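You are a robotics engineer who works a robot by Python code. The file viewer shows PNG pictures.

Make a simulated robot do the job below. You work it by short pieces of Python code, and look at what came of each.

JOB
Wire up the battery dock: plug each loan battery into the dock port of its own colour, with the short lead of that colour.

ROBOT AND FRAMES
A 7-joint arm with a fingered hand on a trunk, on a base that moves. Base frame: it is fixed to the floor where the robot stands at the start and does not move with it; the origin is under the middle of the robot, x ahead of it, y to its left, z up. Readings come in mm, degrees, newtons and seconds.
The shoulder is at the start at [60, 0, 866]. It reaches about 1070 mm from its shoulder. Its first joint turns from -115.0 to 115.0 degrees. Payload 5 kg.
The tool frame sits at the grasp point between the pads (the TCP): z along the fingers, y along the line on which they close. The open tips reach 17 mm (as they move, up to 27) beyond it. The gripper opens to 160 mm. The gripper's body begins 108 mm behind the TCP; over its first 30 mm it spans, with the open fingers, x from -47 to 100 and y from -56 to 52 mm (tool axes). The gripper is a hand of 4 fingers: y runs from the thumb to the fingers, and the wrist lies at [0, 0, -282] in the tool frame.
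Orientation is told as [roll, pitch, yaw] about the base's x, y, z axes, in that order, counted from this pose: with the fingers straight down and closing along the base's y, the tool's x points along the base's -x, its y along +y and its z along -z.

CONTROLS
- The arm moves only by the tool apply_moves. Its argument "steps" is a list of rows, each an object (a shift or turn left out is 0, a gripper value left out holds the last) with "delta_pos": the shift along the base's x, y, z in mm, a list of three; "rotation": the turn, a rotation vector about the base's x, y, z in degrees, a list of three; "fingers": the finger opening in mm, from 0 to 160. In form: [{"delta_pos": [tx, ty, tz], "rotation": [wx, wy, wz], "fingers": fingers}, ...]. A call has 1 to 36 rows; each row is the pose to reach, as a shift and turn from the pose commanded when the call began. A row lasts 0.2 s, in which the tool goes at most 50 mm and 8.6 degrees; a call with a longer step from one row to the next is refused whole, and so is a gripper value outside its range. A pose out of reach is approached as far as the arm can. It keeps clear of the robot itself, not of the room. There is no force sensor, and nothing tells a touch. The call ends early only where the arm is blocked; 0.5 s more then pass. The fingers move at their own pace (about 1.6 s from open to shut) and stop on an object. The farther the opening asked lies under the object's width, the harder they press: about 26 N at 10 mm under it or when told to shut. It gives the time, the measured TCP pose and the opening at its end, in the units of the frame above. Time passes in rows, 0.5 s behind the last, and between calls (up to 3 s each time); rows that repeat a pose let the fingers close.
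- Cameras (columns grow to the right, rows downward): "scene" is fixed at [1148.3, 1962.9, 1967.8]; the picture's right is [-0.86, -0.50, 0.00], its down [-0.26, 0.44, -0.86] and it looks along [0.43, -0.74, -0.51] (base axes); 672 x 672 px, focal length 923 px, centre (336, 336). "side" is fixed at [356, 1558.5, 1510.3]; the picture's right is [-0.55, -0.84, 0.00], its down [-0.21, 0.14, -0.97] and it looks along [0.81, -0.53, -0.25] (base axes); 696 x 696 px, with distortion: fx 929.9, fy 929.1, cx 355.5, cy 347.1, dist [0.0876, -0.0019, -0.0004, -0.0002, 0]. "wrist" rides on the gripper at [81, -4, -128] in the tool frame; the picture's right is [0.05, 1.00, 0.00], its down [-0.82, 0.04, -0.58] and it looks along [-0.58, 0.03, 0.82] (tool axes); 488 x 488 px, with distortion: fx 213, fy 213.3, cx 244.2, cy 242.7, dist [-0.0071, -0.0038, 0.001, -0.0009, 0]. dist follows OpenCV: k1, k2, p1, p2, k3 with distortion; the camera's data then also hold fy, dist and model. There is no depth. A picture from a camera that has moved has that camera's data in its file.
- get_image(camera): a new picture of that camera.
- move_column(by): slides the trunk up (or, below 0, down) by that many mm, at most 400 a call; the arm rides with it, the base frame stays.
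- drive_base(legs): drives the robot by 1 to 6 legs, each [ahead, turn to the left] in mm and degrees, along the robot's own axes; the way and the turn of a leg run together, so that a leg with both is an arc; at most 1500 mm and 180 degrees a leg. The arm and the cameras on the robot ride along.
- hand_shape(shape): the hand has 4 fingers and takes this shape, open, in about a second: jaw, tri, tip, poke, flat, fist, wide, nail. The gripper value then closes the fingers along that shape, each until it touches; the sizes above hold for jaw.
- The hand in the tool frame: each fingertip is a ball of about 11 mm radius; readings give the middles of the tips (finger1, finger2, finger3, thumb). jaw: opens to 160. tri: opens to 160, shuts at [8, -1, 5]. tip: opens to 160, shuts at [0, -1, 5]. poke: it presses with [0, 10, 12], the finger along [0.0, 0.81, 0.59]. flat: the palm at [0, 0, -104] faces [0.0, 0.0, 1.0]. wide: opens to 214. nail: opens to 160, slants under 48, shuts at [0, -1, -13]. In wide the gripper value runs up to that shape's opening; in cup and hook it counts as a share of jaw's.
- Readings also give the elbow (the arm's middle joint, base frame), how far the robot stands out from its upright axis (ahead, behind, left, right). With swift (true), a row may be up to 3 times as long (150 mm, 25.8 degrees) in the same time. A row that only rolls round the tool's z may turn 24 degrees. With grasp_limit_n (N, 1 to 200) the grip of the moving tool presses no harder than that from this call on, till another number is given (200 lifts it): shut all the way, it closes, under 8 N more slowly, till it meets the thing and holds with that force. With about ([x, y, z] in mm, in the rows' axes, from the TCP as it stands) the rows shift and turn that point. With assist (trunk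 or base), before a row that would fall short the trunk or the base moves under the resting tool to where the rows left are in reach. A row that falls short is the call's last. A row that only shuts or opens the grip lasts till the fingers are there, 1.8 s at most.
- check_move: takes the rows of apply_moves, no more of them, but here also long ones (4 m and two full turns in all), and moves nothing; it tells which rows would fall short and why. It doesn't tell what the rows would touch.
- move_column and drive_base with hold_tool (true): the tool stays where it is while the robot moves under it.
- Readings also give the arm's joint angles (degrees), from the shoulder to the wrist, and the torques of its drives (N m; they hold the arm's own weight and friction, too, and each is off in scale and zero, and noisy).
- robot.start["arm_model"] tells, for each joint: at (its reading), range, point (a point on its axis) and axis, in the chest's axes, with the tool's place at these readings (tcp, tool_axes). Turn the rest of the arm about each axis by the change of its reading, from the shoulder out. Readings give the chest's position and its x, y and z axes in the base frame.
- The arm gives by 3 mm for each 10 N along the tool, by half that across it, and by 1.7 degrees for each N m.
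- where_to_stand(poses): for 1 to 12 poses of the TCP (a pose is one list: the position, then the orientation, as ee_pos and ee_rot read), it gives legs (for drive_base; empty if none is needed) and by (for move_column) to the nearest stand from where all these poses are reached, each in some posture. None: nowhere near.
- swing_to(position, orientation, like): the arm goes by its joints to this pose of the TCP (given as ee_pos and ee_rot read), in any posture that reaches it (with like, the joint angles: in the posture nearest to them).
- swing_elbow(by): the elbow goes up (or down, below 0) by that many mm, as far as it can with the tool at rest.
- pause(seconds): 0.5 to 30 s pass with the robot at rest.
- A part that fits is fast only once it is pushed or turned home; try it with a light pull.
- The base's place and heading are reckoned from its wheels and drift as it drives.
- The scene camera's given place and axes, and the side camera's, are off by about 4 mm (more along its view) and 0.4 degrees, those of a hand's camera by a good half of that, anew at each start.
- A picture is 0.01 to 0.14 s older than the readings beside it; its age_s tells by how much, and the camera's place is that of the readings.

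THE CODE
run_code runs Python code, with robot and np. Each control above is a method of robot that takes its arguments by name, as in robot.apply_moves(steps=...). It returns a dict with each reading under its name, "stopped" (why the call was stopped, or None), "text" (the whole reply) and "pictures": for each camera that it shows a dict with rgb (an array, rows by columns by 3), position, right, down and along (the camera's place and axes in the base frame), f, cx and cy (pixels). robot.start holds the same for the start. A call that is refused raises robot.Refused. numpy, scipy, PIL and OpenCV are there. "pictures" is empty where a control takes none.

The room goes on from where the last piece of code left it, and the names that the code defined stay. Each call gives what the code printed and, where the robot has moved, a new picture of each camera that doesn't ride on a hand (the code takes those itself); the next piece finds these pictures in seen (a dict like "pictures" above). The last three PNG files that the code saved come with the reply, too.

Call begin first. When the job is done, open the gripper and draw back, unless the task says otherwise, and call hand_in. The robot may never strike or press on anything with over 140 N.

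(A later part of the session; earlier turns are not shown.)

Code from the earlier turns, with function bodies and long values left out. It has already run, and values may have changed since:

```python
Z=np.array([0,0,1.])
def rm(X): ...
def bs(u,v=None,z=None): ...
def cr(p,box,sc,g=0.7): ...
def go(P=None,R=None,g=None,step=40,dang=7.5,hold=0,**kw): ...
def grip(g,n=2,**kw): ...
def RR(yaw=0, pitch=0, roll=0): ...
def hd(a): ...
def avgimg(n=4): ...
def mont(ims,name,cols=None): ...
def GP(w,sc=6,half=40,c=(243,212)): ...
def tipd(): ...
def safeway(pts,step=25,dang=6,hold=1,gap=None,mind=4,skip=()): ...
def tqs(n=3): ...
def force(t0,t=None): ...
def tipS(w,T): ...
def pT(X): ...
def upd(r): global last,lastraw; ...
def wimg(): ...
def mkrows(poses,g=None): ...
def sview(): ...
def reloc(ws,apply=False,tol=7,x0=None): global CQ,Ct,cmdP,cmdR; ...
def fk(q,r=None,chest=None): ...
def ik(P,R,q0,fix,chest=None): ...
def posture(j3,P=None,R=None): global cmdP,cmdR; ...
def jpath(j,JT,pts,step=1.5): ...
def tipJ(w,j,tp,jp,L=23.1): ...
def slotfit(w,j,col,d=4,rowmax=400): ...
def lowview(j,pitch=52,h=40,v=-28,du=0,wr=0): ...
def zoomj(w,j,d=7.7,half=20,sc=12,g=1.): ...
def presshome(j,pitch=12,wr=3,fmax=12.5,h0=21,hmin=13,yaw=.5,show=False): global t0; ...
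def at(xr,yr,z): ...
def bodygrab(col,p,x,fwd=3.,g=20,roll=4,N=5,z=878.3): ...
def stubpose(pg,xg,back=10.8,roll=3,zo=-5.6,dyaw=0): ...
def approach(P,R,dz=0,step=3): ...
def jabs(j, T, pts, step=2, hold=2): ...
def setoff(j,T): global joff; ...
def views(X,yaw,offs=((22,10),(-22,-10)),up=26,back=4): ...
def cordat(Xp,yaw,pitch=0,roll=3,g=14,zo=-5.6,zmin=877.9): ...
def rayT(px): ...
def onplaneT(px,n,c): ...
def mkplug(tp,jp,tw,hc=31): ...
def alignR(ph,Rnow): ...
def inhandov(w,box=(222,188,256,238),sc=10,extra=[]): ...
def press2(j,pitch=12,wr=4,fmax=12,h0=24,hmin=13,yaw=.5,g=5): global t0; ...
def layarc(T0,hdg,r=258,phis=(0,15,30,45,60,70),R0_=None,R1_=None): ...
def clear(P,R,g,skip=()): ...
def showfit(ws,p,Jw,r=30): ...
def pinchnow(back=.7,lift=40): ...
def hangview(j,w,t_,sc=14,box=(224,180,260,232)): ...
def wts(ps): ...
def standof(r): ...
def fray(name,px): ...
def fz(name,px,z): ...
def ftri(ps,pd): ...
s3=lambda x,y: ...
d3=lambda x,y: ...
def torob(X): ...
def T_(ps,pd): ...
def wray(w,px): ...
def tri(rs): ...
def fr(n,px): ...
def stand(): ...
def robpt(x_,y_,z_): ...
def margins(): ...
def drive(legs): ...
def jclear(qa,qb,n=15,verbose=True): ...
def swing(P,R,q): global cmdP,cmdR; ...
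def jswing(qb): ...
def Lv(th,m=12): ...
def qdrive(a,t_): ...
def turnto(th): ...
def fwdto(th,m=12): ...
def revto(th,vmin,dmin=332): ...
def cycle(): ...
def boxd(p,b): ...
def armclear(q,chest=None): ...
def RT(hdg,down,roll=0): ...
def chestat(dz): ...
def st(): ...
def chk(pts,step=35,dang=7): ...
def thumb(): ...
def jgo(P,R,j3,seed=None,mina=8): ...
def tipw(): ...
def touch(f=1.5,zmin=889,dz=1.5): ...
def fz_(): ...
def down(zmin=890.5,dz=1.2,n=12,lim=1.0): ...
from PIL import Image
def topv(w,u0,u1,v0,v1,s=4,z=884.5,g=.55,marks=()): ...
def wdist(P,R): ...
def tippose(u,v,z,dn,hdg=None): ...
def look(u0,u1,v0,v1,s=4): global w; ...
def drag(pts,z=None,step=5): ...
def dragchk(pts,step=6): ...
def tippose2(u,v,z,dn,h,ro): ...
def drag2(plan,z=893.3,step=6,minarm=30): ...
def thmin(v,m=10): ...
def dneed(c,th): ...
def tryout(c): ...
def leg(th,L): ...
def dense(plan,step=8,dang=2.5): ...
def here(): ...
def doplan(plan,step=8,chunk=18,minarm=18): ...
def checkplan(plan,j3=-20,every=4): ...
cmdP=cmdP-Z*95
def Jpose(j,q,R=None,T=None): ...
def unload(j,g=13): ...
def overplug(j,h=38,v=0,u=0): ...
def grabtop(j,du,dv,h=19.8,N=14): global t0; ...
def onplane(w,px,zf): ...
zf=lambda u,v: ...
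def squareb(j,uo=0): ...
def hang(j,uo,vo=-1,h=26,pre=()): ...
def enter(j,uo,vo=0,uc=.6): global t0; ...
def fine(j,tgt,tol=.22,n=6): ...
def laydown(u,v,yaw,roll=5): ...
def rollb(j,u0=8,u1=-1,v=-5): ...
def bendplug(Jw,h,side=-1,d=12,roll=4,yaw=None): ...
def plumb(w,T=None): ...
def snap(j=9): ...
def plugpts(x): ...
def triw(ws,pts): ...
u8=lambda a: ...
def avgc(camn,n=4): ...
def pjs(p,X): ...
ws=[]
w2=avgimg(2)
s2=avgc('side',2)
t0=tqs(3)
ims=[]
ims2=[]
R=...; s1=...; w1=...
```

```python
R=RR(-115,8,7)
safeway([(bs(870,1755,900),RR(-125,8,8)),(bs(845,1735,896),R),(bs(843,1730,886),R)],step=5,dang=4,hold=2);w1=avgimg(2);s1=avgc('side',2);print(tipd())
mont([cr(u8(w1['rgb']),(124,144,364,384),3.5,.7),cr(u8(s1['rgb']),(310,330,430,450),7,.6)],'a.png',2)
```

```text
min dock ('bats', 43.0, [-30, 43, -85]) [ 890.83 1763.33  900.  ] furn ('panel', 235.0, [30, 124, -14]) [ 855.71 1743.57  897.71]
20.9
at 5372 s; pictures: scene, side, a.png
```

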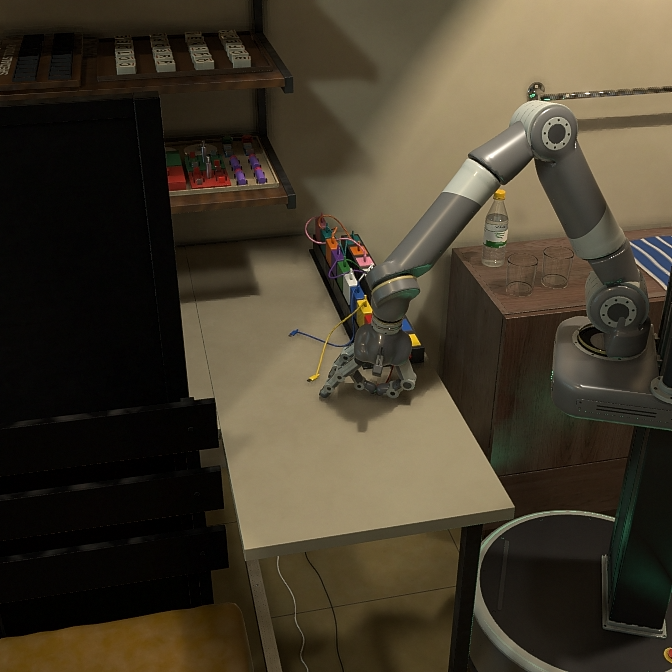

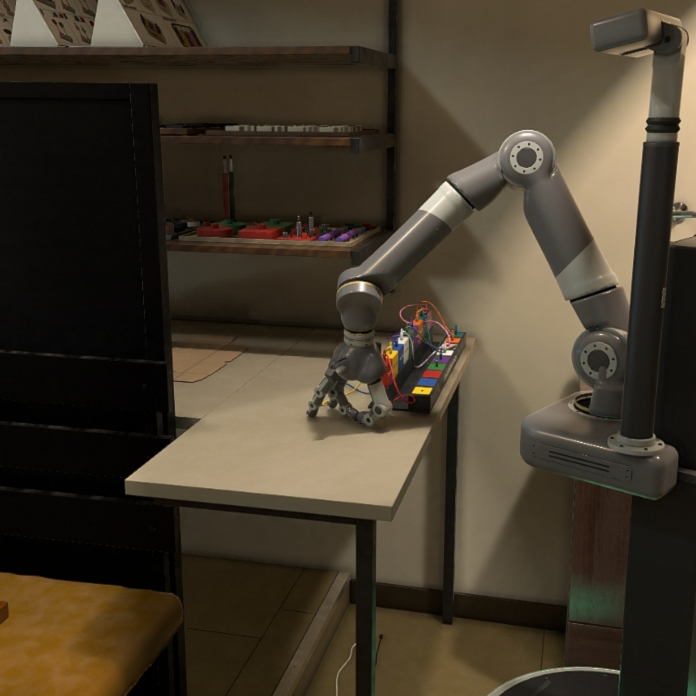

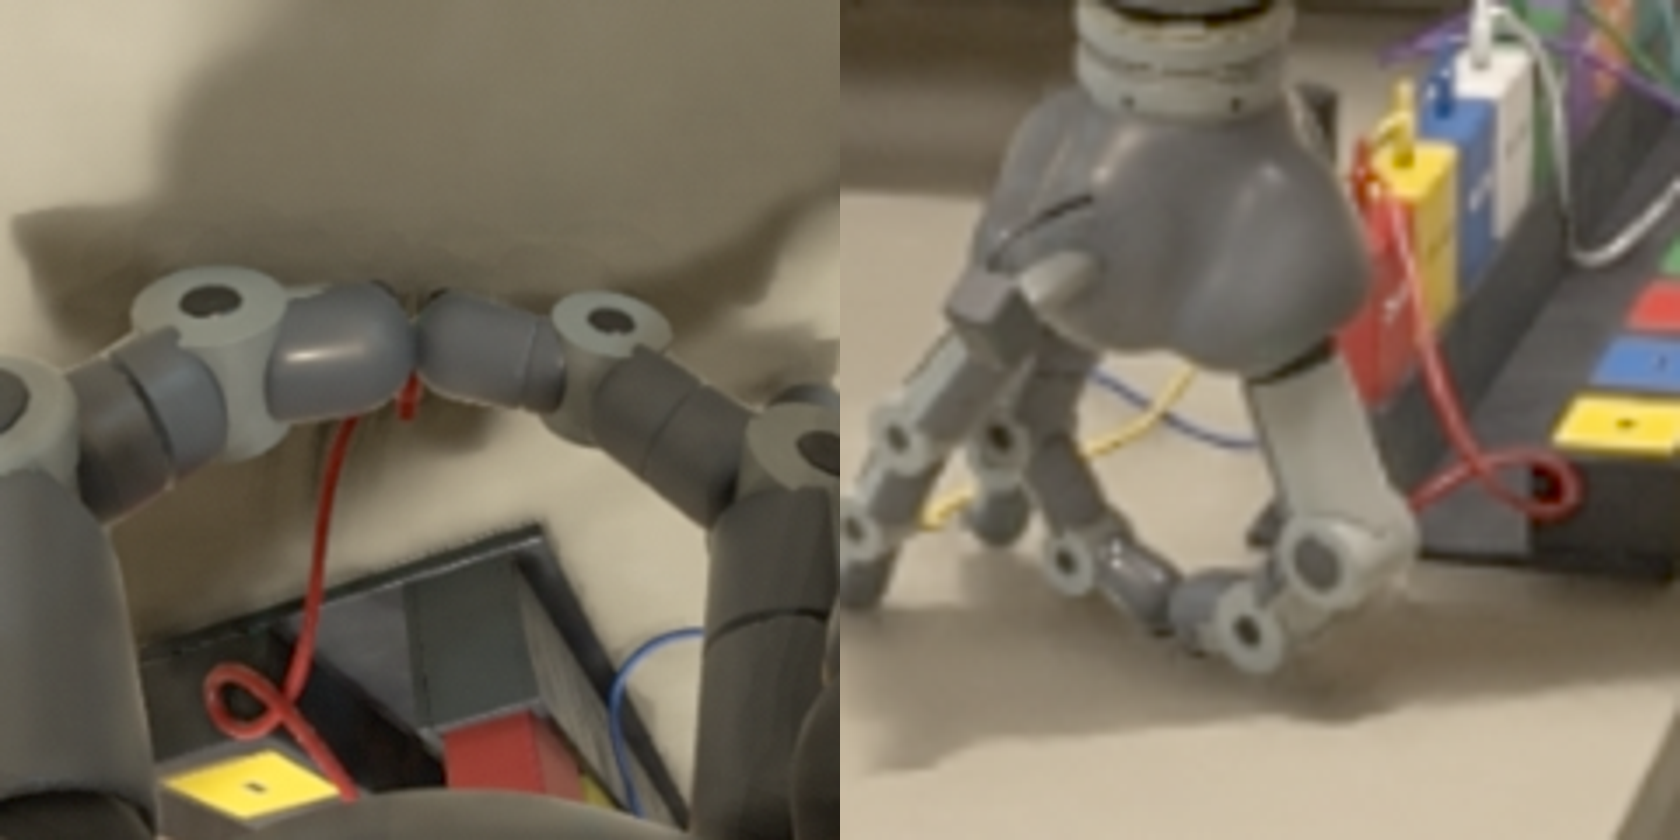

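```python
go(cmdP-Z*3,step=2,hold=1)
grip(6,3,grasp_limit_n=200);grip(14,3);i0=GP(wimg(),5,60);grip(24,3)
go(cmdP+Z*14,step=4,hold=1);i1=GP(wimg(),5,60)
go(cmdP+Z*20,step=6,hold=2);w=avgimg(3)
mont([i0,i1,cr(u8(w['rgb']),(124,144,364,384),2.5,.7)],'a.png')
Image.fromarray(topv(w,800,960,1650,1800,s=6)).save('b.png')
```

```text
at 5379 s; pictures: scene, side, a.png, b.png
```

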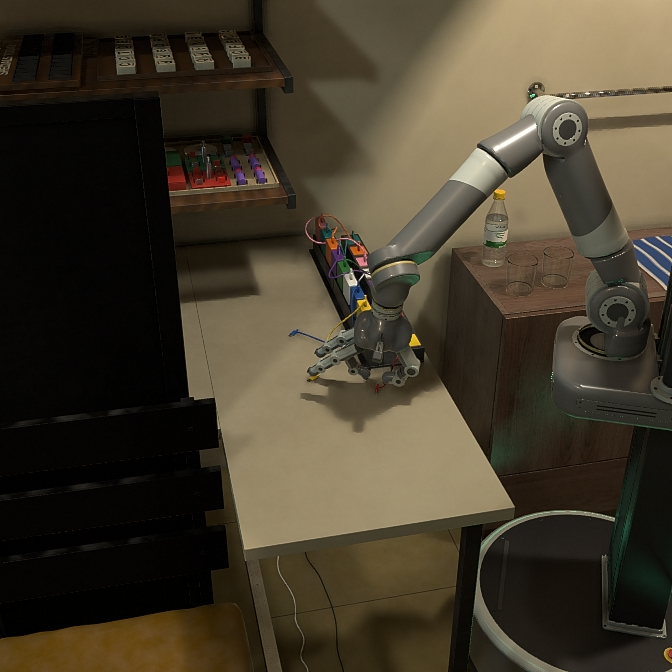

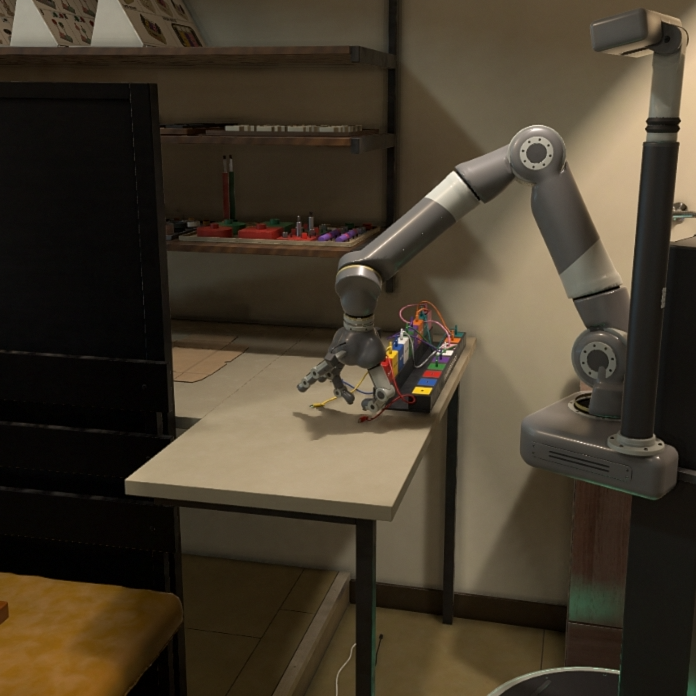

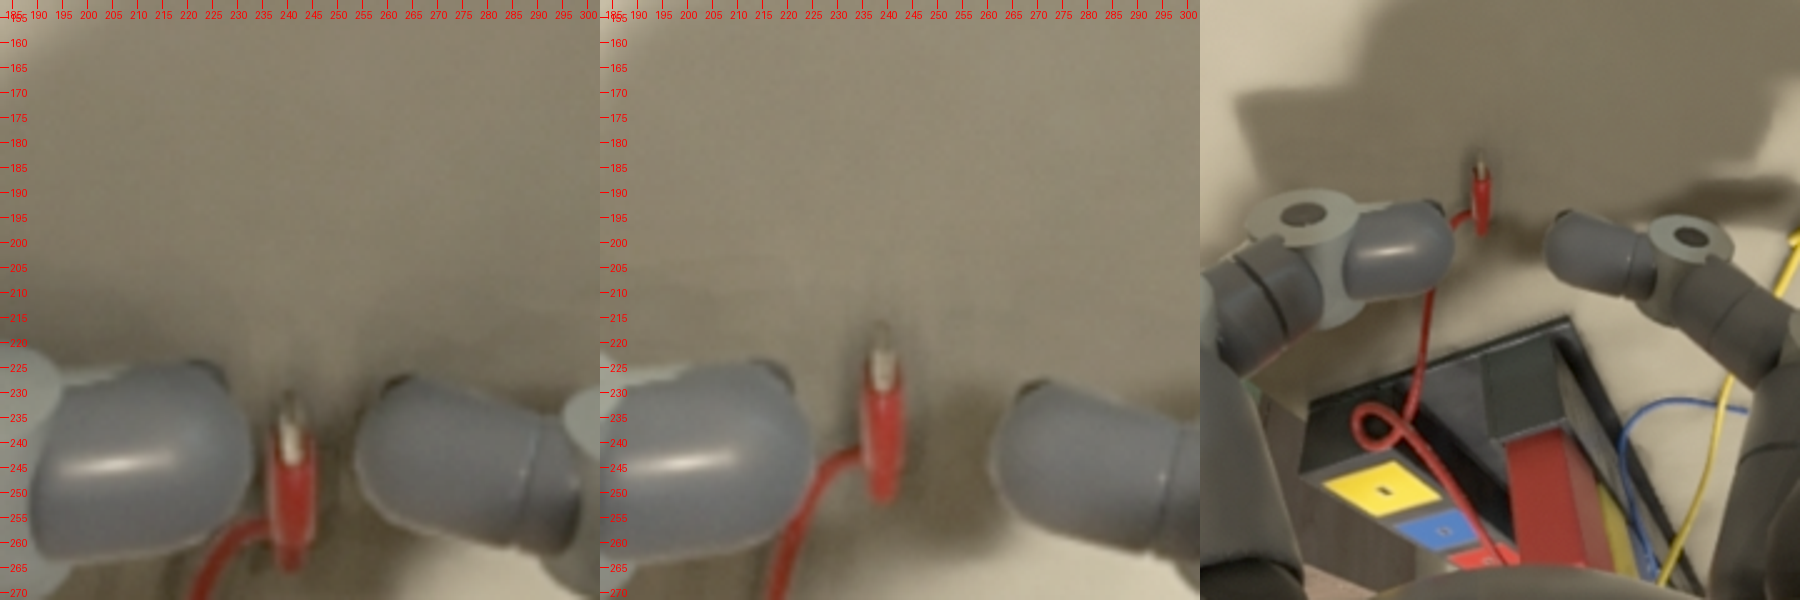

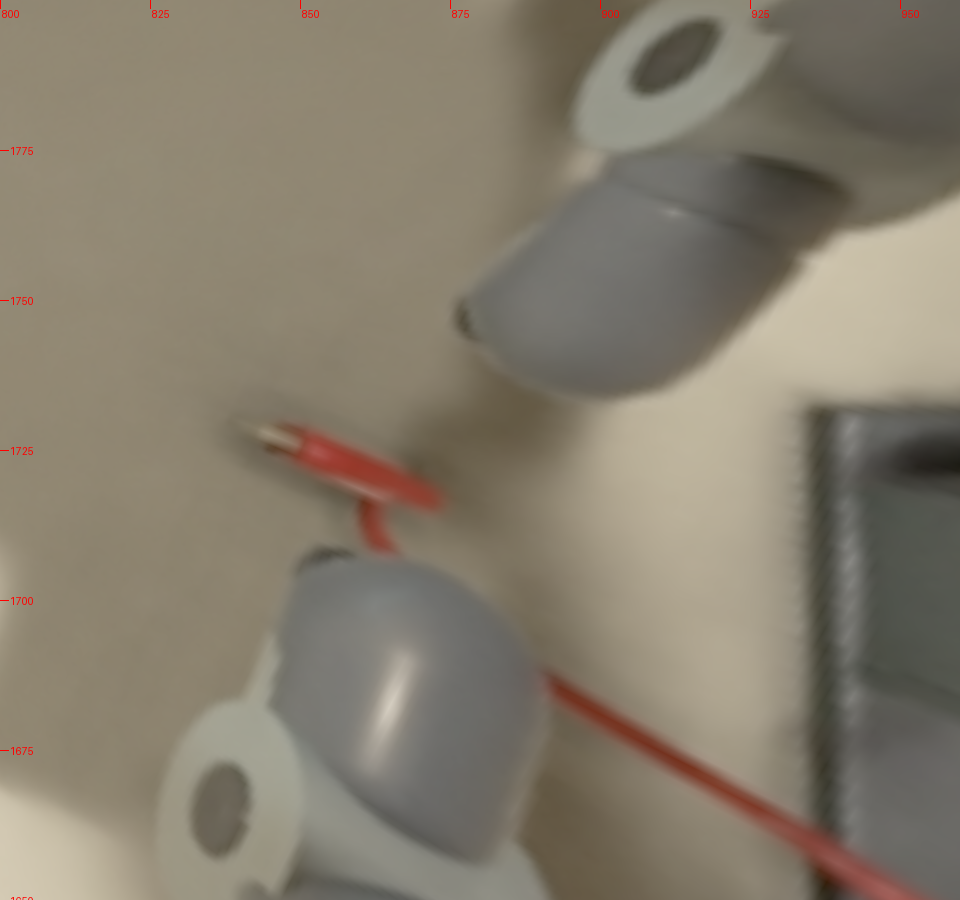

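```python
grip(22,2)
ws=[]
for P,Rv in (((880,1700,915),RR(-120,0,8)),((868,1690,915),RR(-100,0,2))):
    safeway([(bs(*P),Rv)],step=8,dang=4,hold=2,mind=6);ws.append(avgimg(3))
mont([topv(w,830,920,1665,1745,s=10) for w in ws],'a.png')
mont([GP(w,7,60) for w in ws],'b.png')
```

```text
min dock ('bats', 3.5, [-30, 70, -58]) [ 880. 1700.  915.] furn ('panel', 248.0, [30, 124, -14]) [ 849.17 1725.    916.67]
Traceback (most recent call last):
  File "code827", line 4, in <module>
    safeway([(bs(*P),Rv)],step=8,dang=4,hold=2,mind=6);ws.append(avgimg(3))
    ~~~~~~~^^^^^^^^^^^^^^^^^^^^^^^^^^^^^^^^^^^^^^^^^^^
  File "code237", line 8, in safeway
    if ds[i][1]<mind or df[k][1]<8: raise RuntimeError('not clear')
                                    ^^^^^^^^^^^^^^^^^^^^^^^^^^^^^^^
RuntimeError: not clear
at 5380 s; pictures: scene, side
```

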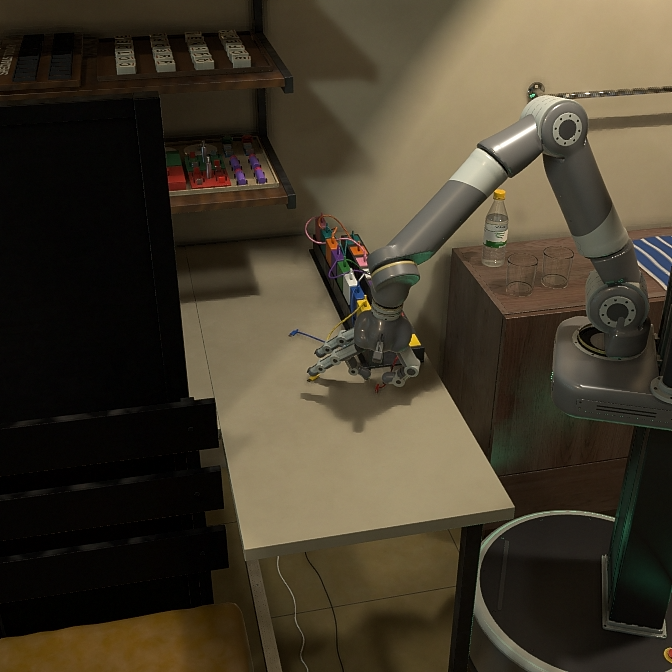

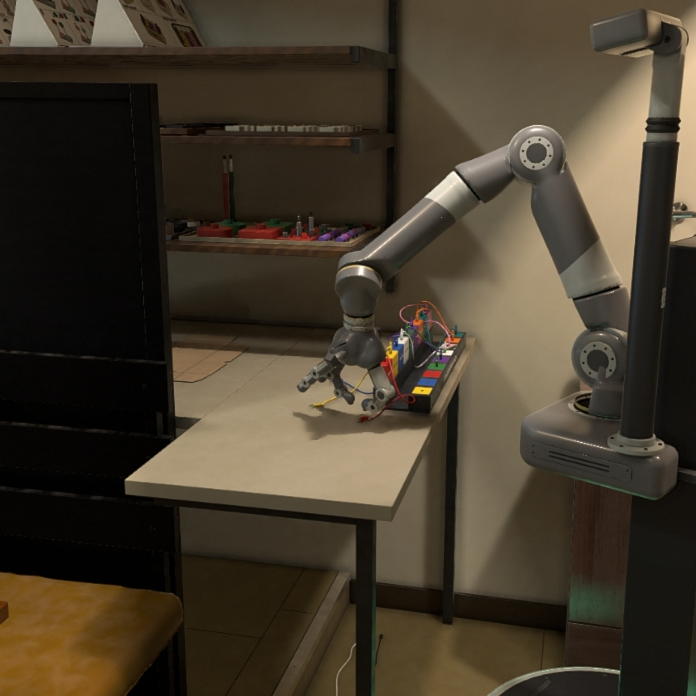

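```python
ws=[]
for P,Rv in (((868,1704,912),RR(-112,0,9)),((866,1706,912),RR(-90,0,-2))):
    safeway([(bs(*P),Rv)],step=8,dang=4,hold=2,mind=6);ws.append(avgimg(3))
mont([topv(w,830,920,1665,1745,s=10) for w in ws],'a.png')
mont([GP(w,7,60) for w in ws],'b.png')
```

```text
min dock ('bats', 19.5, [-30, 57, -72]) [ 868. 1704.  912.] furn ('panel', 246.8, [30, 124, -14]) [ 848.  1724.8  916. ]
min dock ('bats', 22.6, [-30, 57, -72]) [ 867.71 1704.29  912.  ] furn ('chair', 259.5, [30, 124, -14]) [ 866. 1706.  912.]
at 5383 s; pictures: scene, side, a.png, b.png
```

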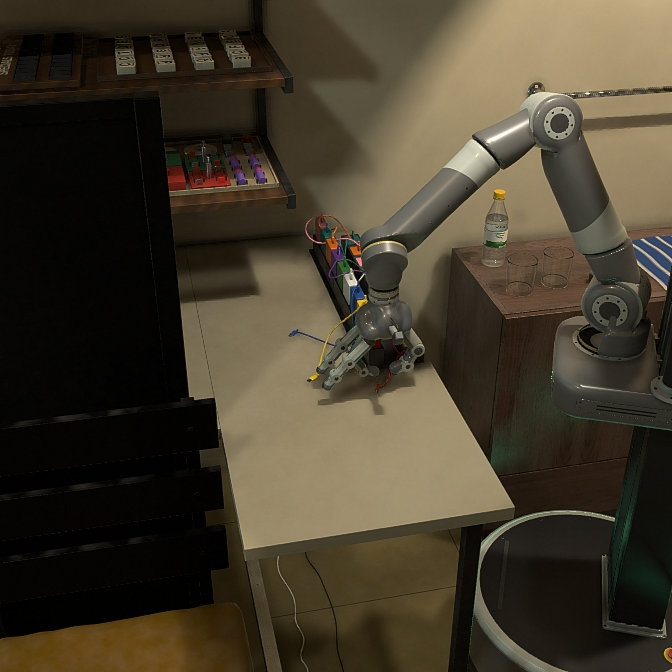

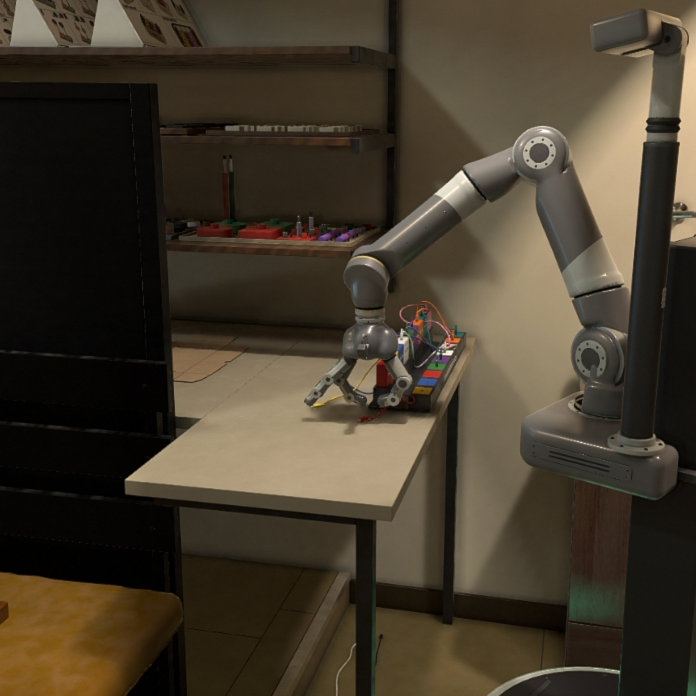

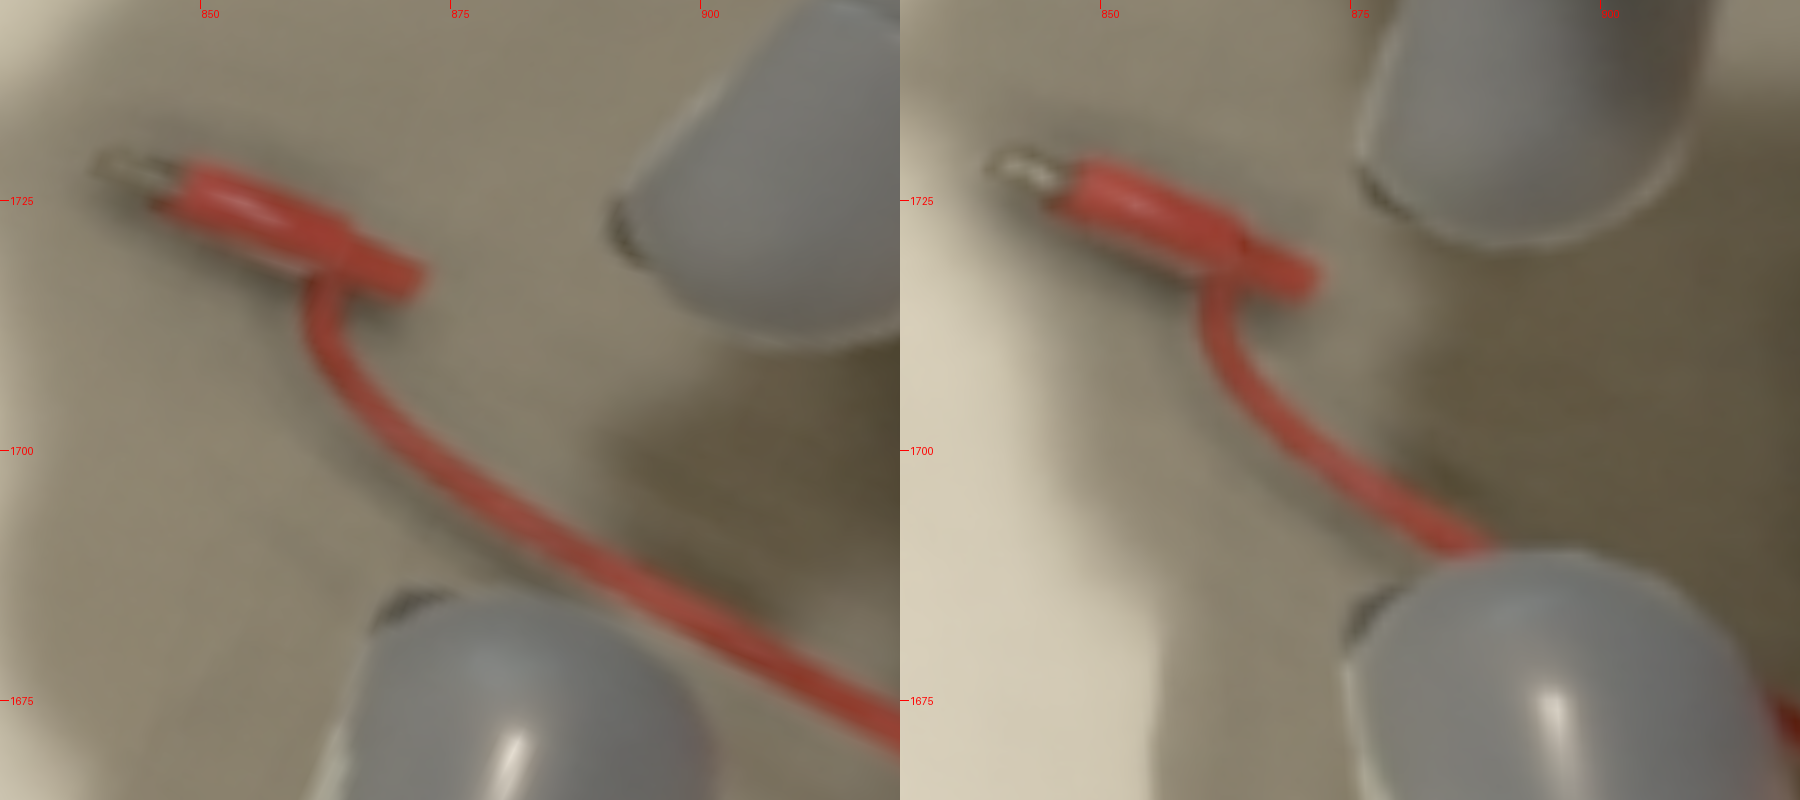

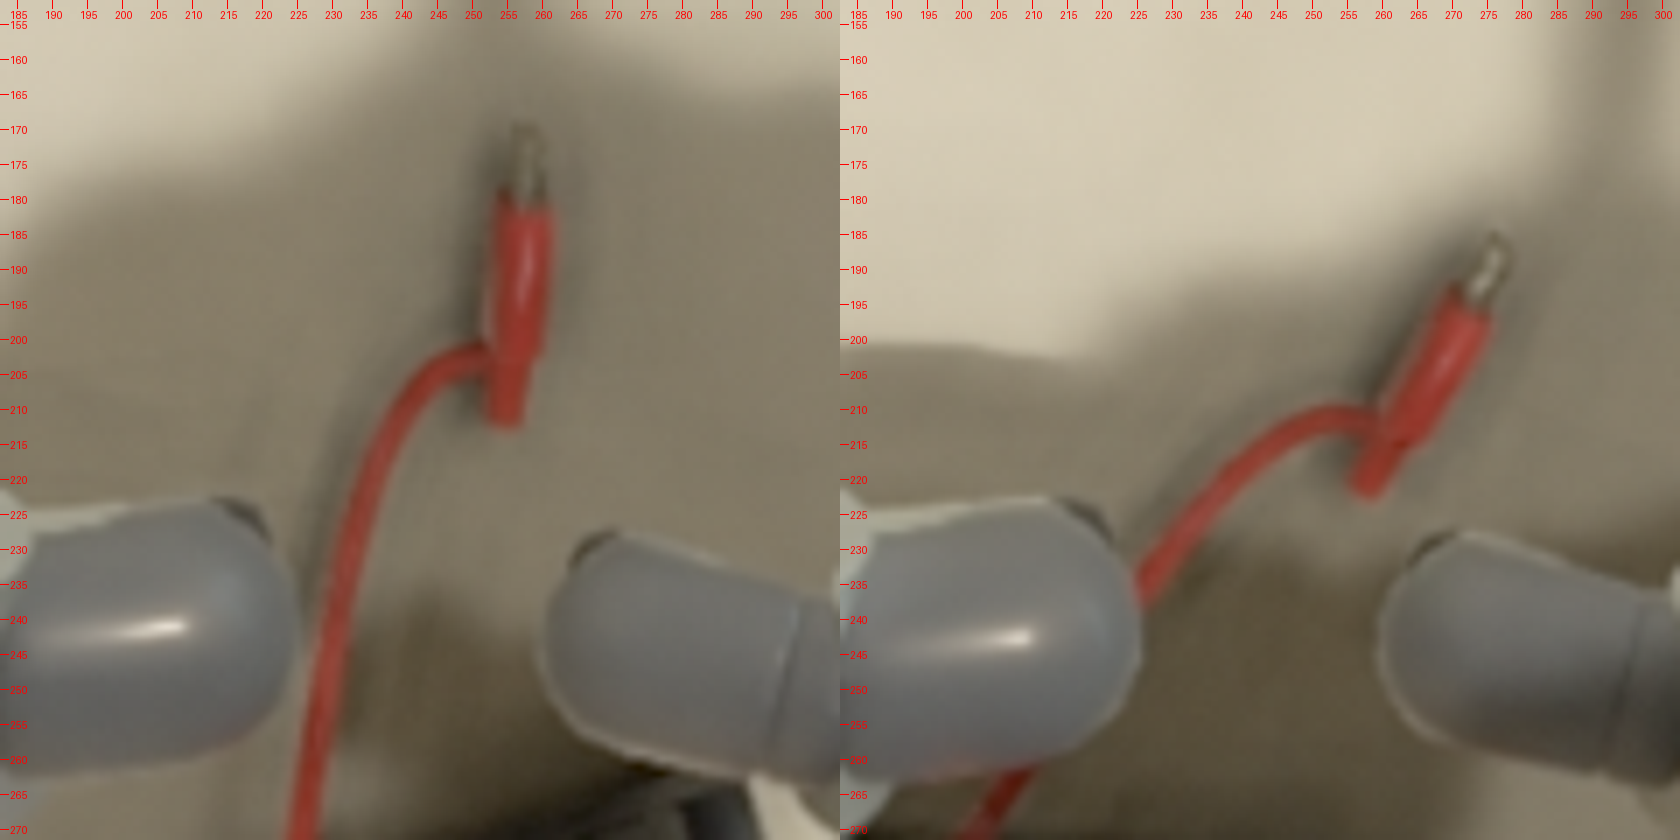

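```python
grip(14,2)
Jw=bs(861.5,1720.5,887);Xp=bs(868,1701.5,884.5)
w=cordat(Xp,-116,roll=6,g=13)
Image.fromarray(GP(w,9,45,c=(243,225))).save('a.png')
```

```text
min dock ('bats', 13.3, [-30, 57, -72]) [ 868.86 1703.39  894.34] furn ('panel', 259.6, [30, 124, -14]) [ 866.29 1705.74  910.23]
min dock ('bats', 13.3, [-30, 57, -72]) [ 868.86 1703.39  891.59] furn ('panel', 275.9, [30, 124, -14]) [ 868.86 1703.39  891.59]
[ 868.22 1702.49  879.93] pinch pt [-0.22 -0.52 -4.65] J [13.93 13.92 -5.64]
at 5390 s; pictures: scene, side, a.png
```

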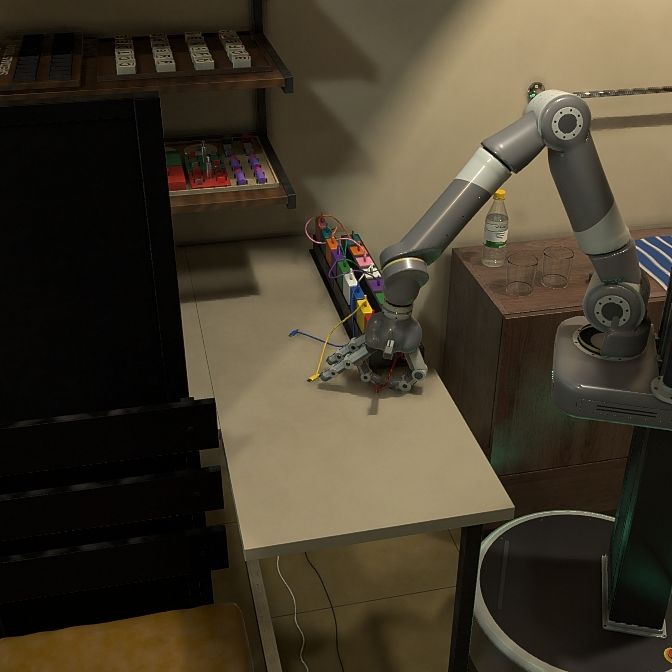

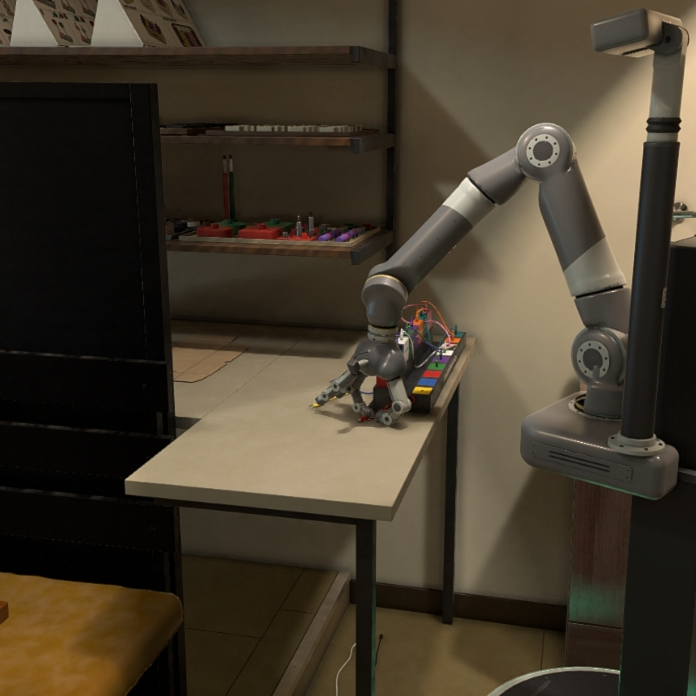

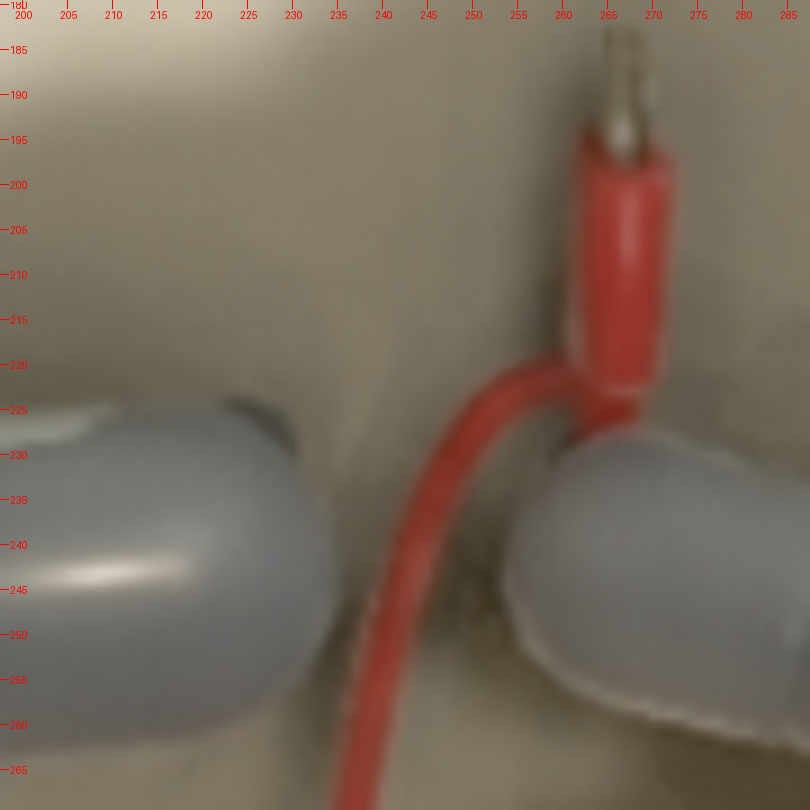

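```python
pinchnow(0,lift=12)
```

```text
shut 20.6
20.6
at 5393 s; pictures: scene, side, a.png
```

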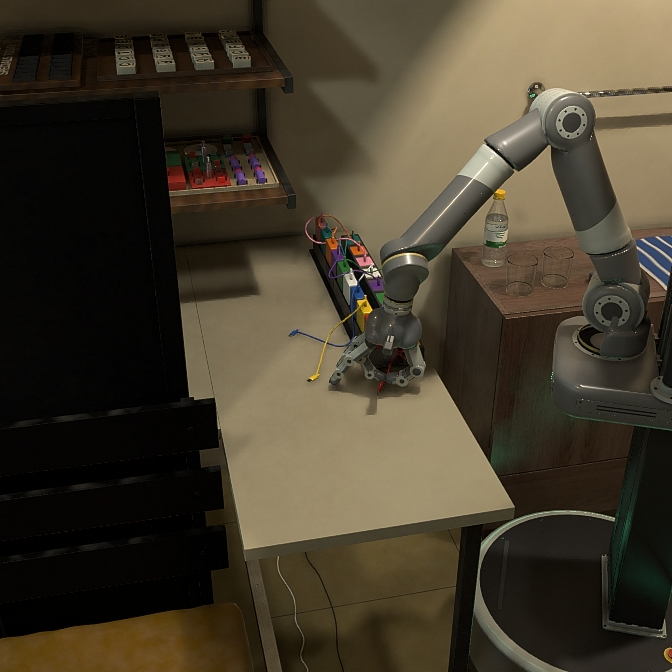

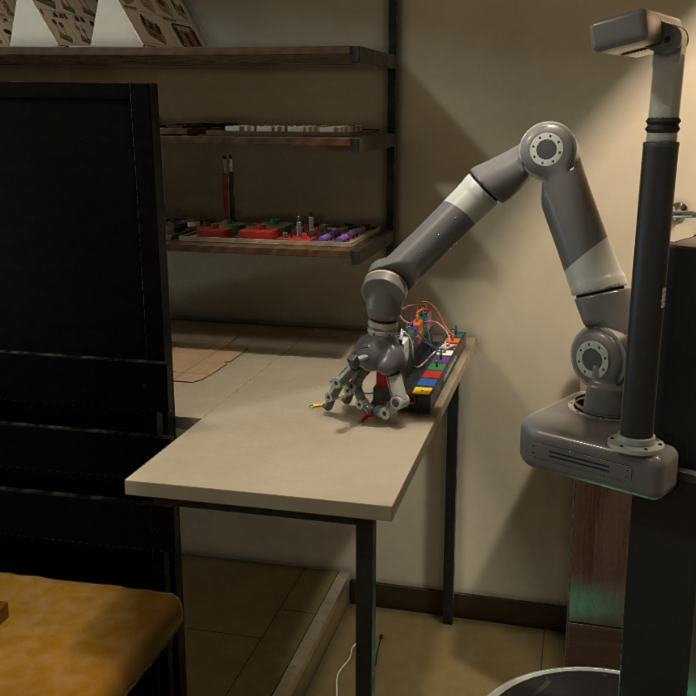

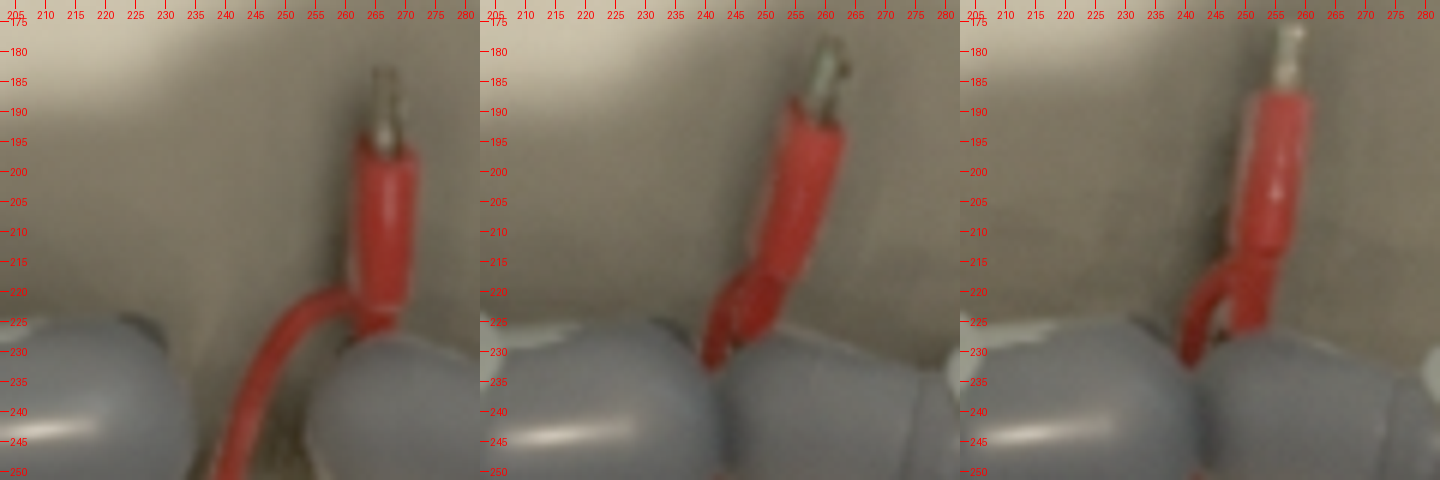

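```python
safeway([(bs(866,1730,898),RR(-85,0,7)),(bs(876,1772,898),RR(-42,0,7))],step=6,dang=5,hold=2);w=avgimg(2);ims=[cr(u8(w['rgb']),(124,144,364,384),3,.7)];print(tipd())
safeway([(bs(866,1730,898),RR(-75,0,7)),(bs(862,1715,898),RR(-82,0,7))],step=6,dang=5,hold=2);w=avgimg(2);ims+=[cr(u8(w['rgb']),(124,144,364,384),3,.7)];print(tipd())
mont(ims,'a.png')
```

```text
min dock ('bats', 1.5, [0, -61, -47]) [ 876. 1772.  898.] furn ('chair', 208.3, [-30, 124, -14]) [ 876. 1772.  898.]
Traceback (most recent call last):
  File "code831", line 1, in <module>
    safeway([(bs(866,1730,898),RR(-85,0,7)),(bs(876,1772,898),RR(-42,0,7))],step=6,dang=5,hold=2);w=avgimg(2);ims=[cr(u8(w['rgb']),(124,144,364,384),3,.7)];print(tipd())
    ~~~~~~~^^^^^^^^^^^^^^^^^^^^^^^^^^^^^^^^^^^^^^^^^^^^^^^^^^^^^^^^^^^^^^^^^^^^^^^^^^^^^^^^^^^^^^
  File "code237", line 8, in safeway
    if ds[i][1]<mind or df[k][1]<8: raise RuntimeError('not clear')
                                    ^^^^^^^^^^^^^^^^^^^^^^^^^^^^^^^
RuntimeError: not clear
at 5393 s; pictures: none, as the robot has not moved
```

```python
safeway([(bs(858,1730,898),RR(-85,0,7)),(bs(856,1762,902),RR(-45,0,7))],step=6,dang=5,hold=2);w=avgimg(2);ims=[cr(u8(w['rgb']),(124,144,364,384),3,.7)];print(tipd())
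safeway([(bs(858,1730,898),RR(-75,0,7)),(bs(860,1715,898),RR(-85,0,7))],step=6,dang=5,hold=2);w=avgimg(2);ims+=[cr(u8(w['rgb']),(124,144,364,384),3,.7)];print(tipd())
mont(ims,'a.png')
```

```text
min dock ('bats', 21.5, [-30, 57, -72]) [ 866.15 1707.14  891.06] furn ('chair', 212.2, [-30, 124, -14]) [ 856. 1762.  902.]
20.6
min dock ('bats', 27.1, [0, -61, -47]) [ 856.33 1756.67  901.33] furn ('chair', 213.9, [-30, 124, -14]) [ 856.33 1756.67  901.33]
20.6
at 5399 s; pictures: scene, side, a.png
```

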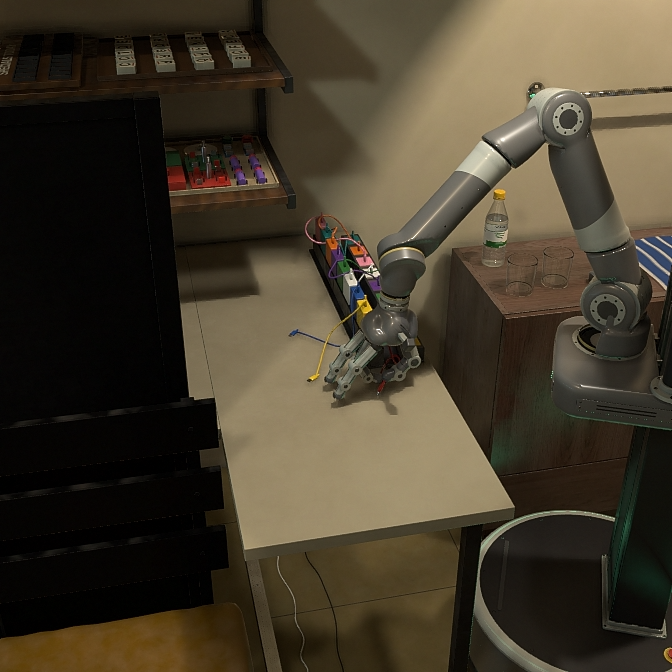

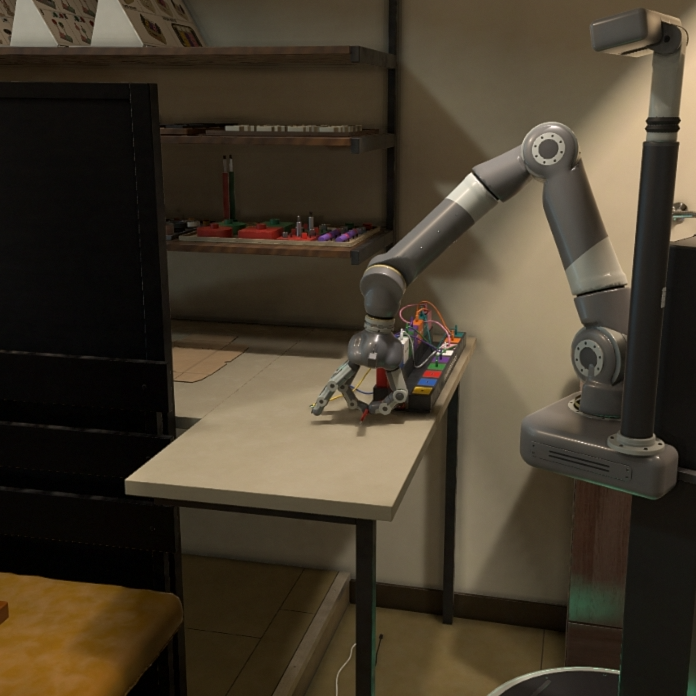

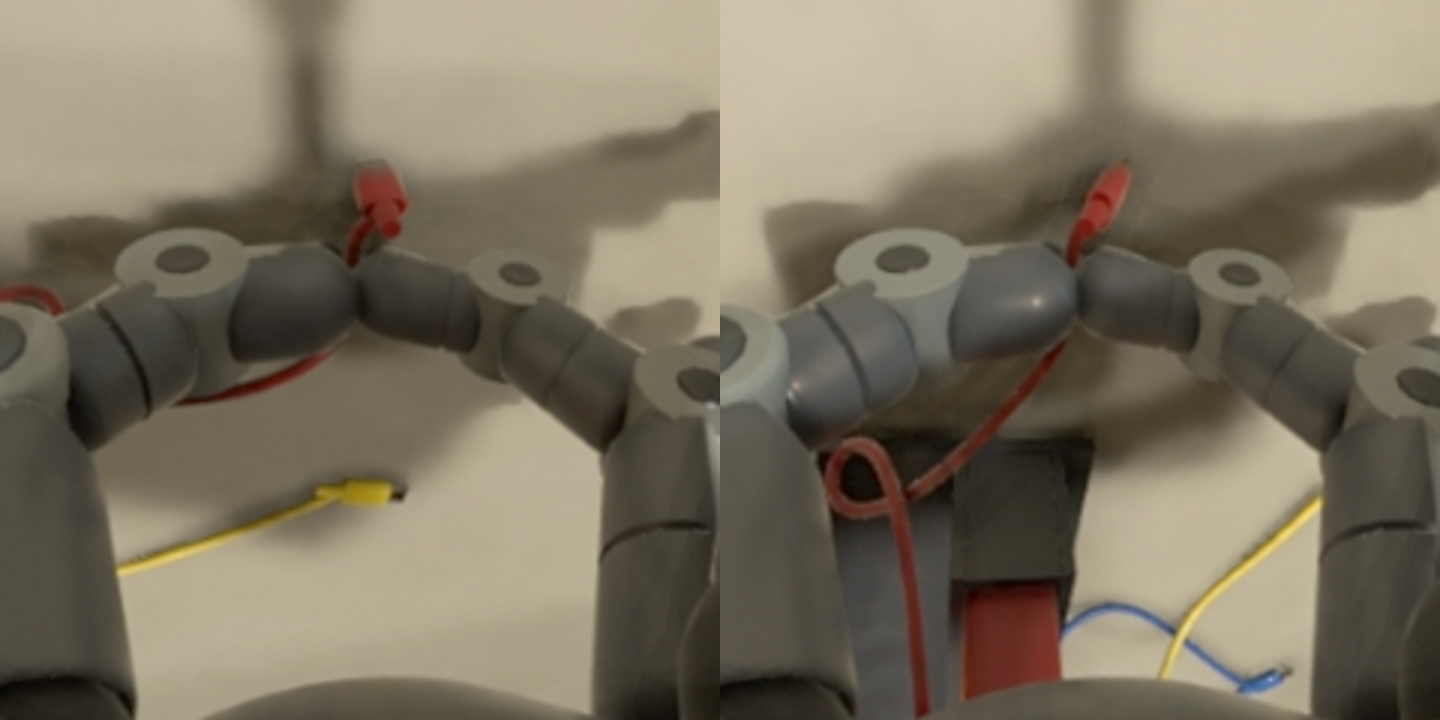

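```python
R=RR(-92,0,6);b=hd(-92+90-18);P=bs(866,1712,880.5)
safeway([(P-b*22+Z*32,R)],step=5,dang=3,hold=3);ims=[GP(wimg(),5,48)]
safeway([(P-b*20+Z*24,R),(P-b*14+Z*16,R)],step=3,dang=3,hold=2);ims+=[GP(wimg(),5,48)]
safeway([(P-b*7+Z*7,R),(P,R)],step=3,dang=3,hold=2);ims+=[GP(wimg(),5,48)]
mont(ims,'a.png');print(tipd())
```

```text
min dock ('bats', 43.2, [-20, -26, -125]) [ 857.07 1715.9   900.9 ] furn ('chair', 243.7, [30, 124, -14]) [ 845.33 1719.52  912.5 ]
min dock ('bats', 46.9, [-52, 0, -137]) [ 852.84 1716.79  896.5 ] furn ('chair', 244.1, [30, 124, -14]) [ 845.95 1719.3   909.83]
min dock ('bats', 26.3, [-52, 0, -137]) [ 866.  1712.   880.5] furn ('chair', 249.2, [30, 124, -14]) [ 854.49 1716.19  894.25]
20.6
at 5405 s; pictures: scene, side, a.png
```

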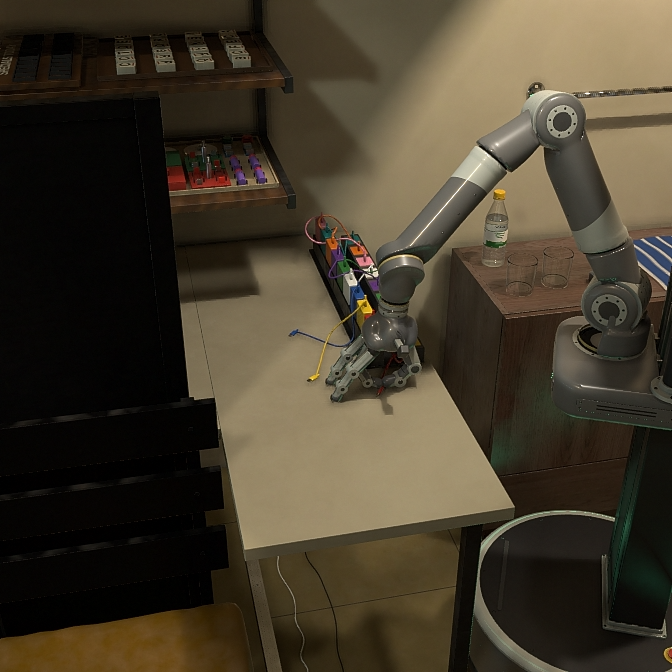

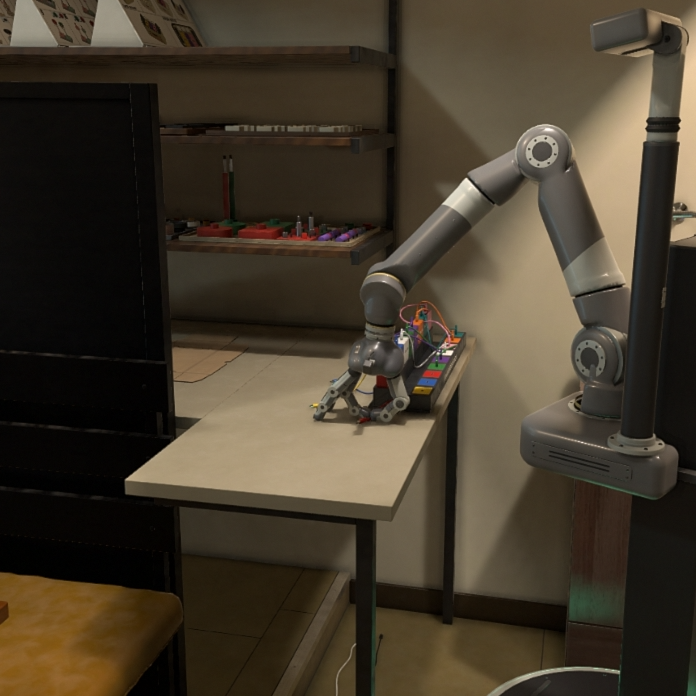

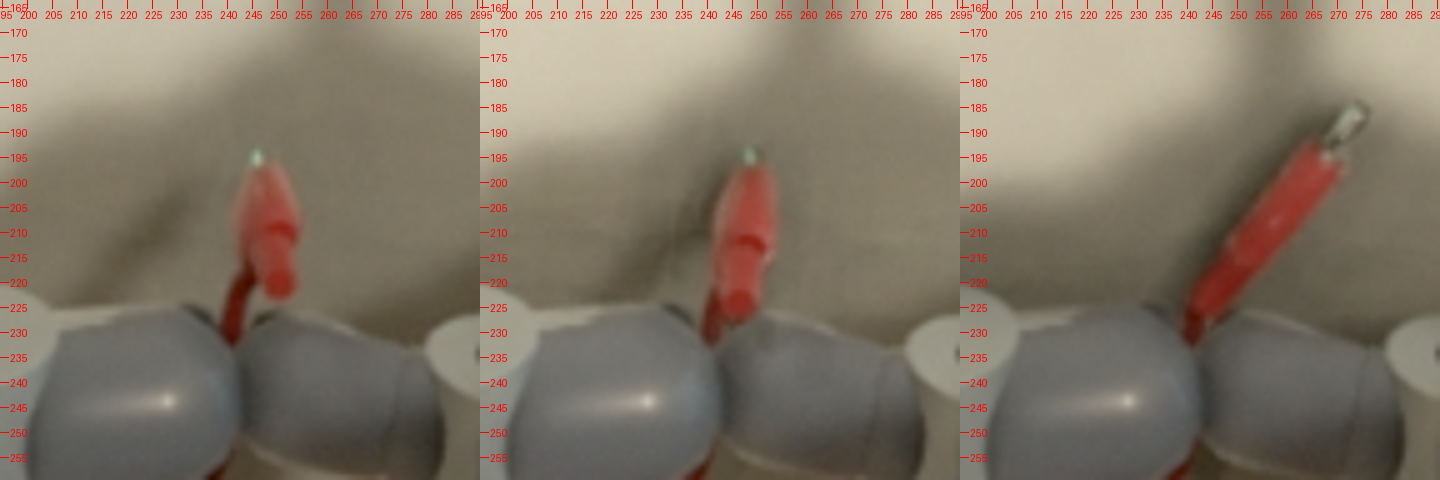

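```python
R=RR(-92,0,6);T_=bs(845,1718,880.5)  # TCP when J is above the tip
safeway([(P-b*6+Z*10,R),(T_+Z*28,R)],step=4,dang=3,hold=3);ims=[GP(wimg(),5,48)]
sd=hd(-92-25)   # toward the thumb side
safeway([(T_+Z*21,R),(T_+sd*8+Z*17,R),(T_+sd*17+Z*9,R),(T_+sd*24+Z*1.5,R)],step=3,dang=3,hold=2);ims+=[GP(wimg(),5,48)]
mont(ims,'a.png');print(tipd())
```

```text
min dock ('bats', 30.1, [-52, 0, -137]) [ 864.12 1712.68  883.83] furn ('chair', 245.1, [30, 124, -14]) [ 845.  1718.   908.5]
min dock ('bats', 51.5, [-52, 0, -137]) [ 834.1  1696.62  882.  ] furn ('chair', 245.1, [30, 124, -14]) [ 845.   1718.    906.17]
20.6
at 5411 s; pictures: scene, side, a.png
```

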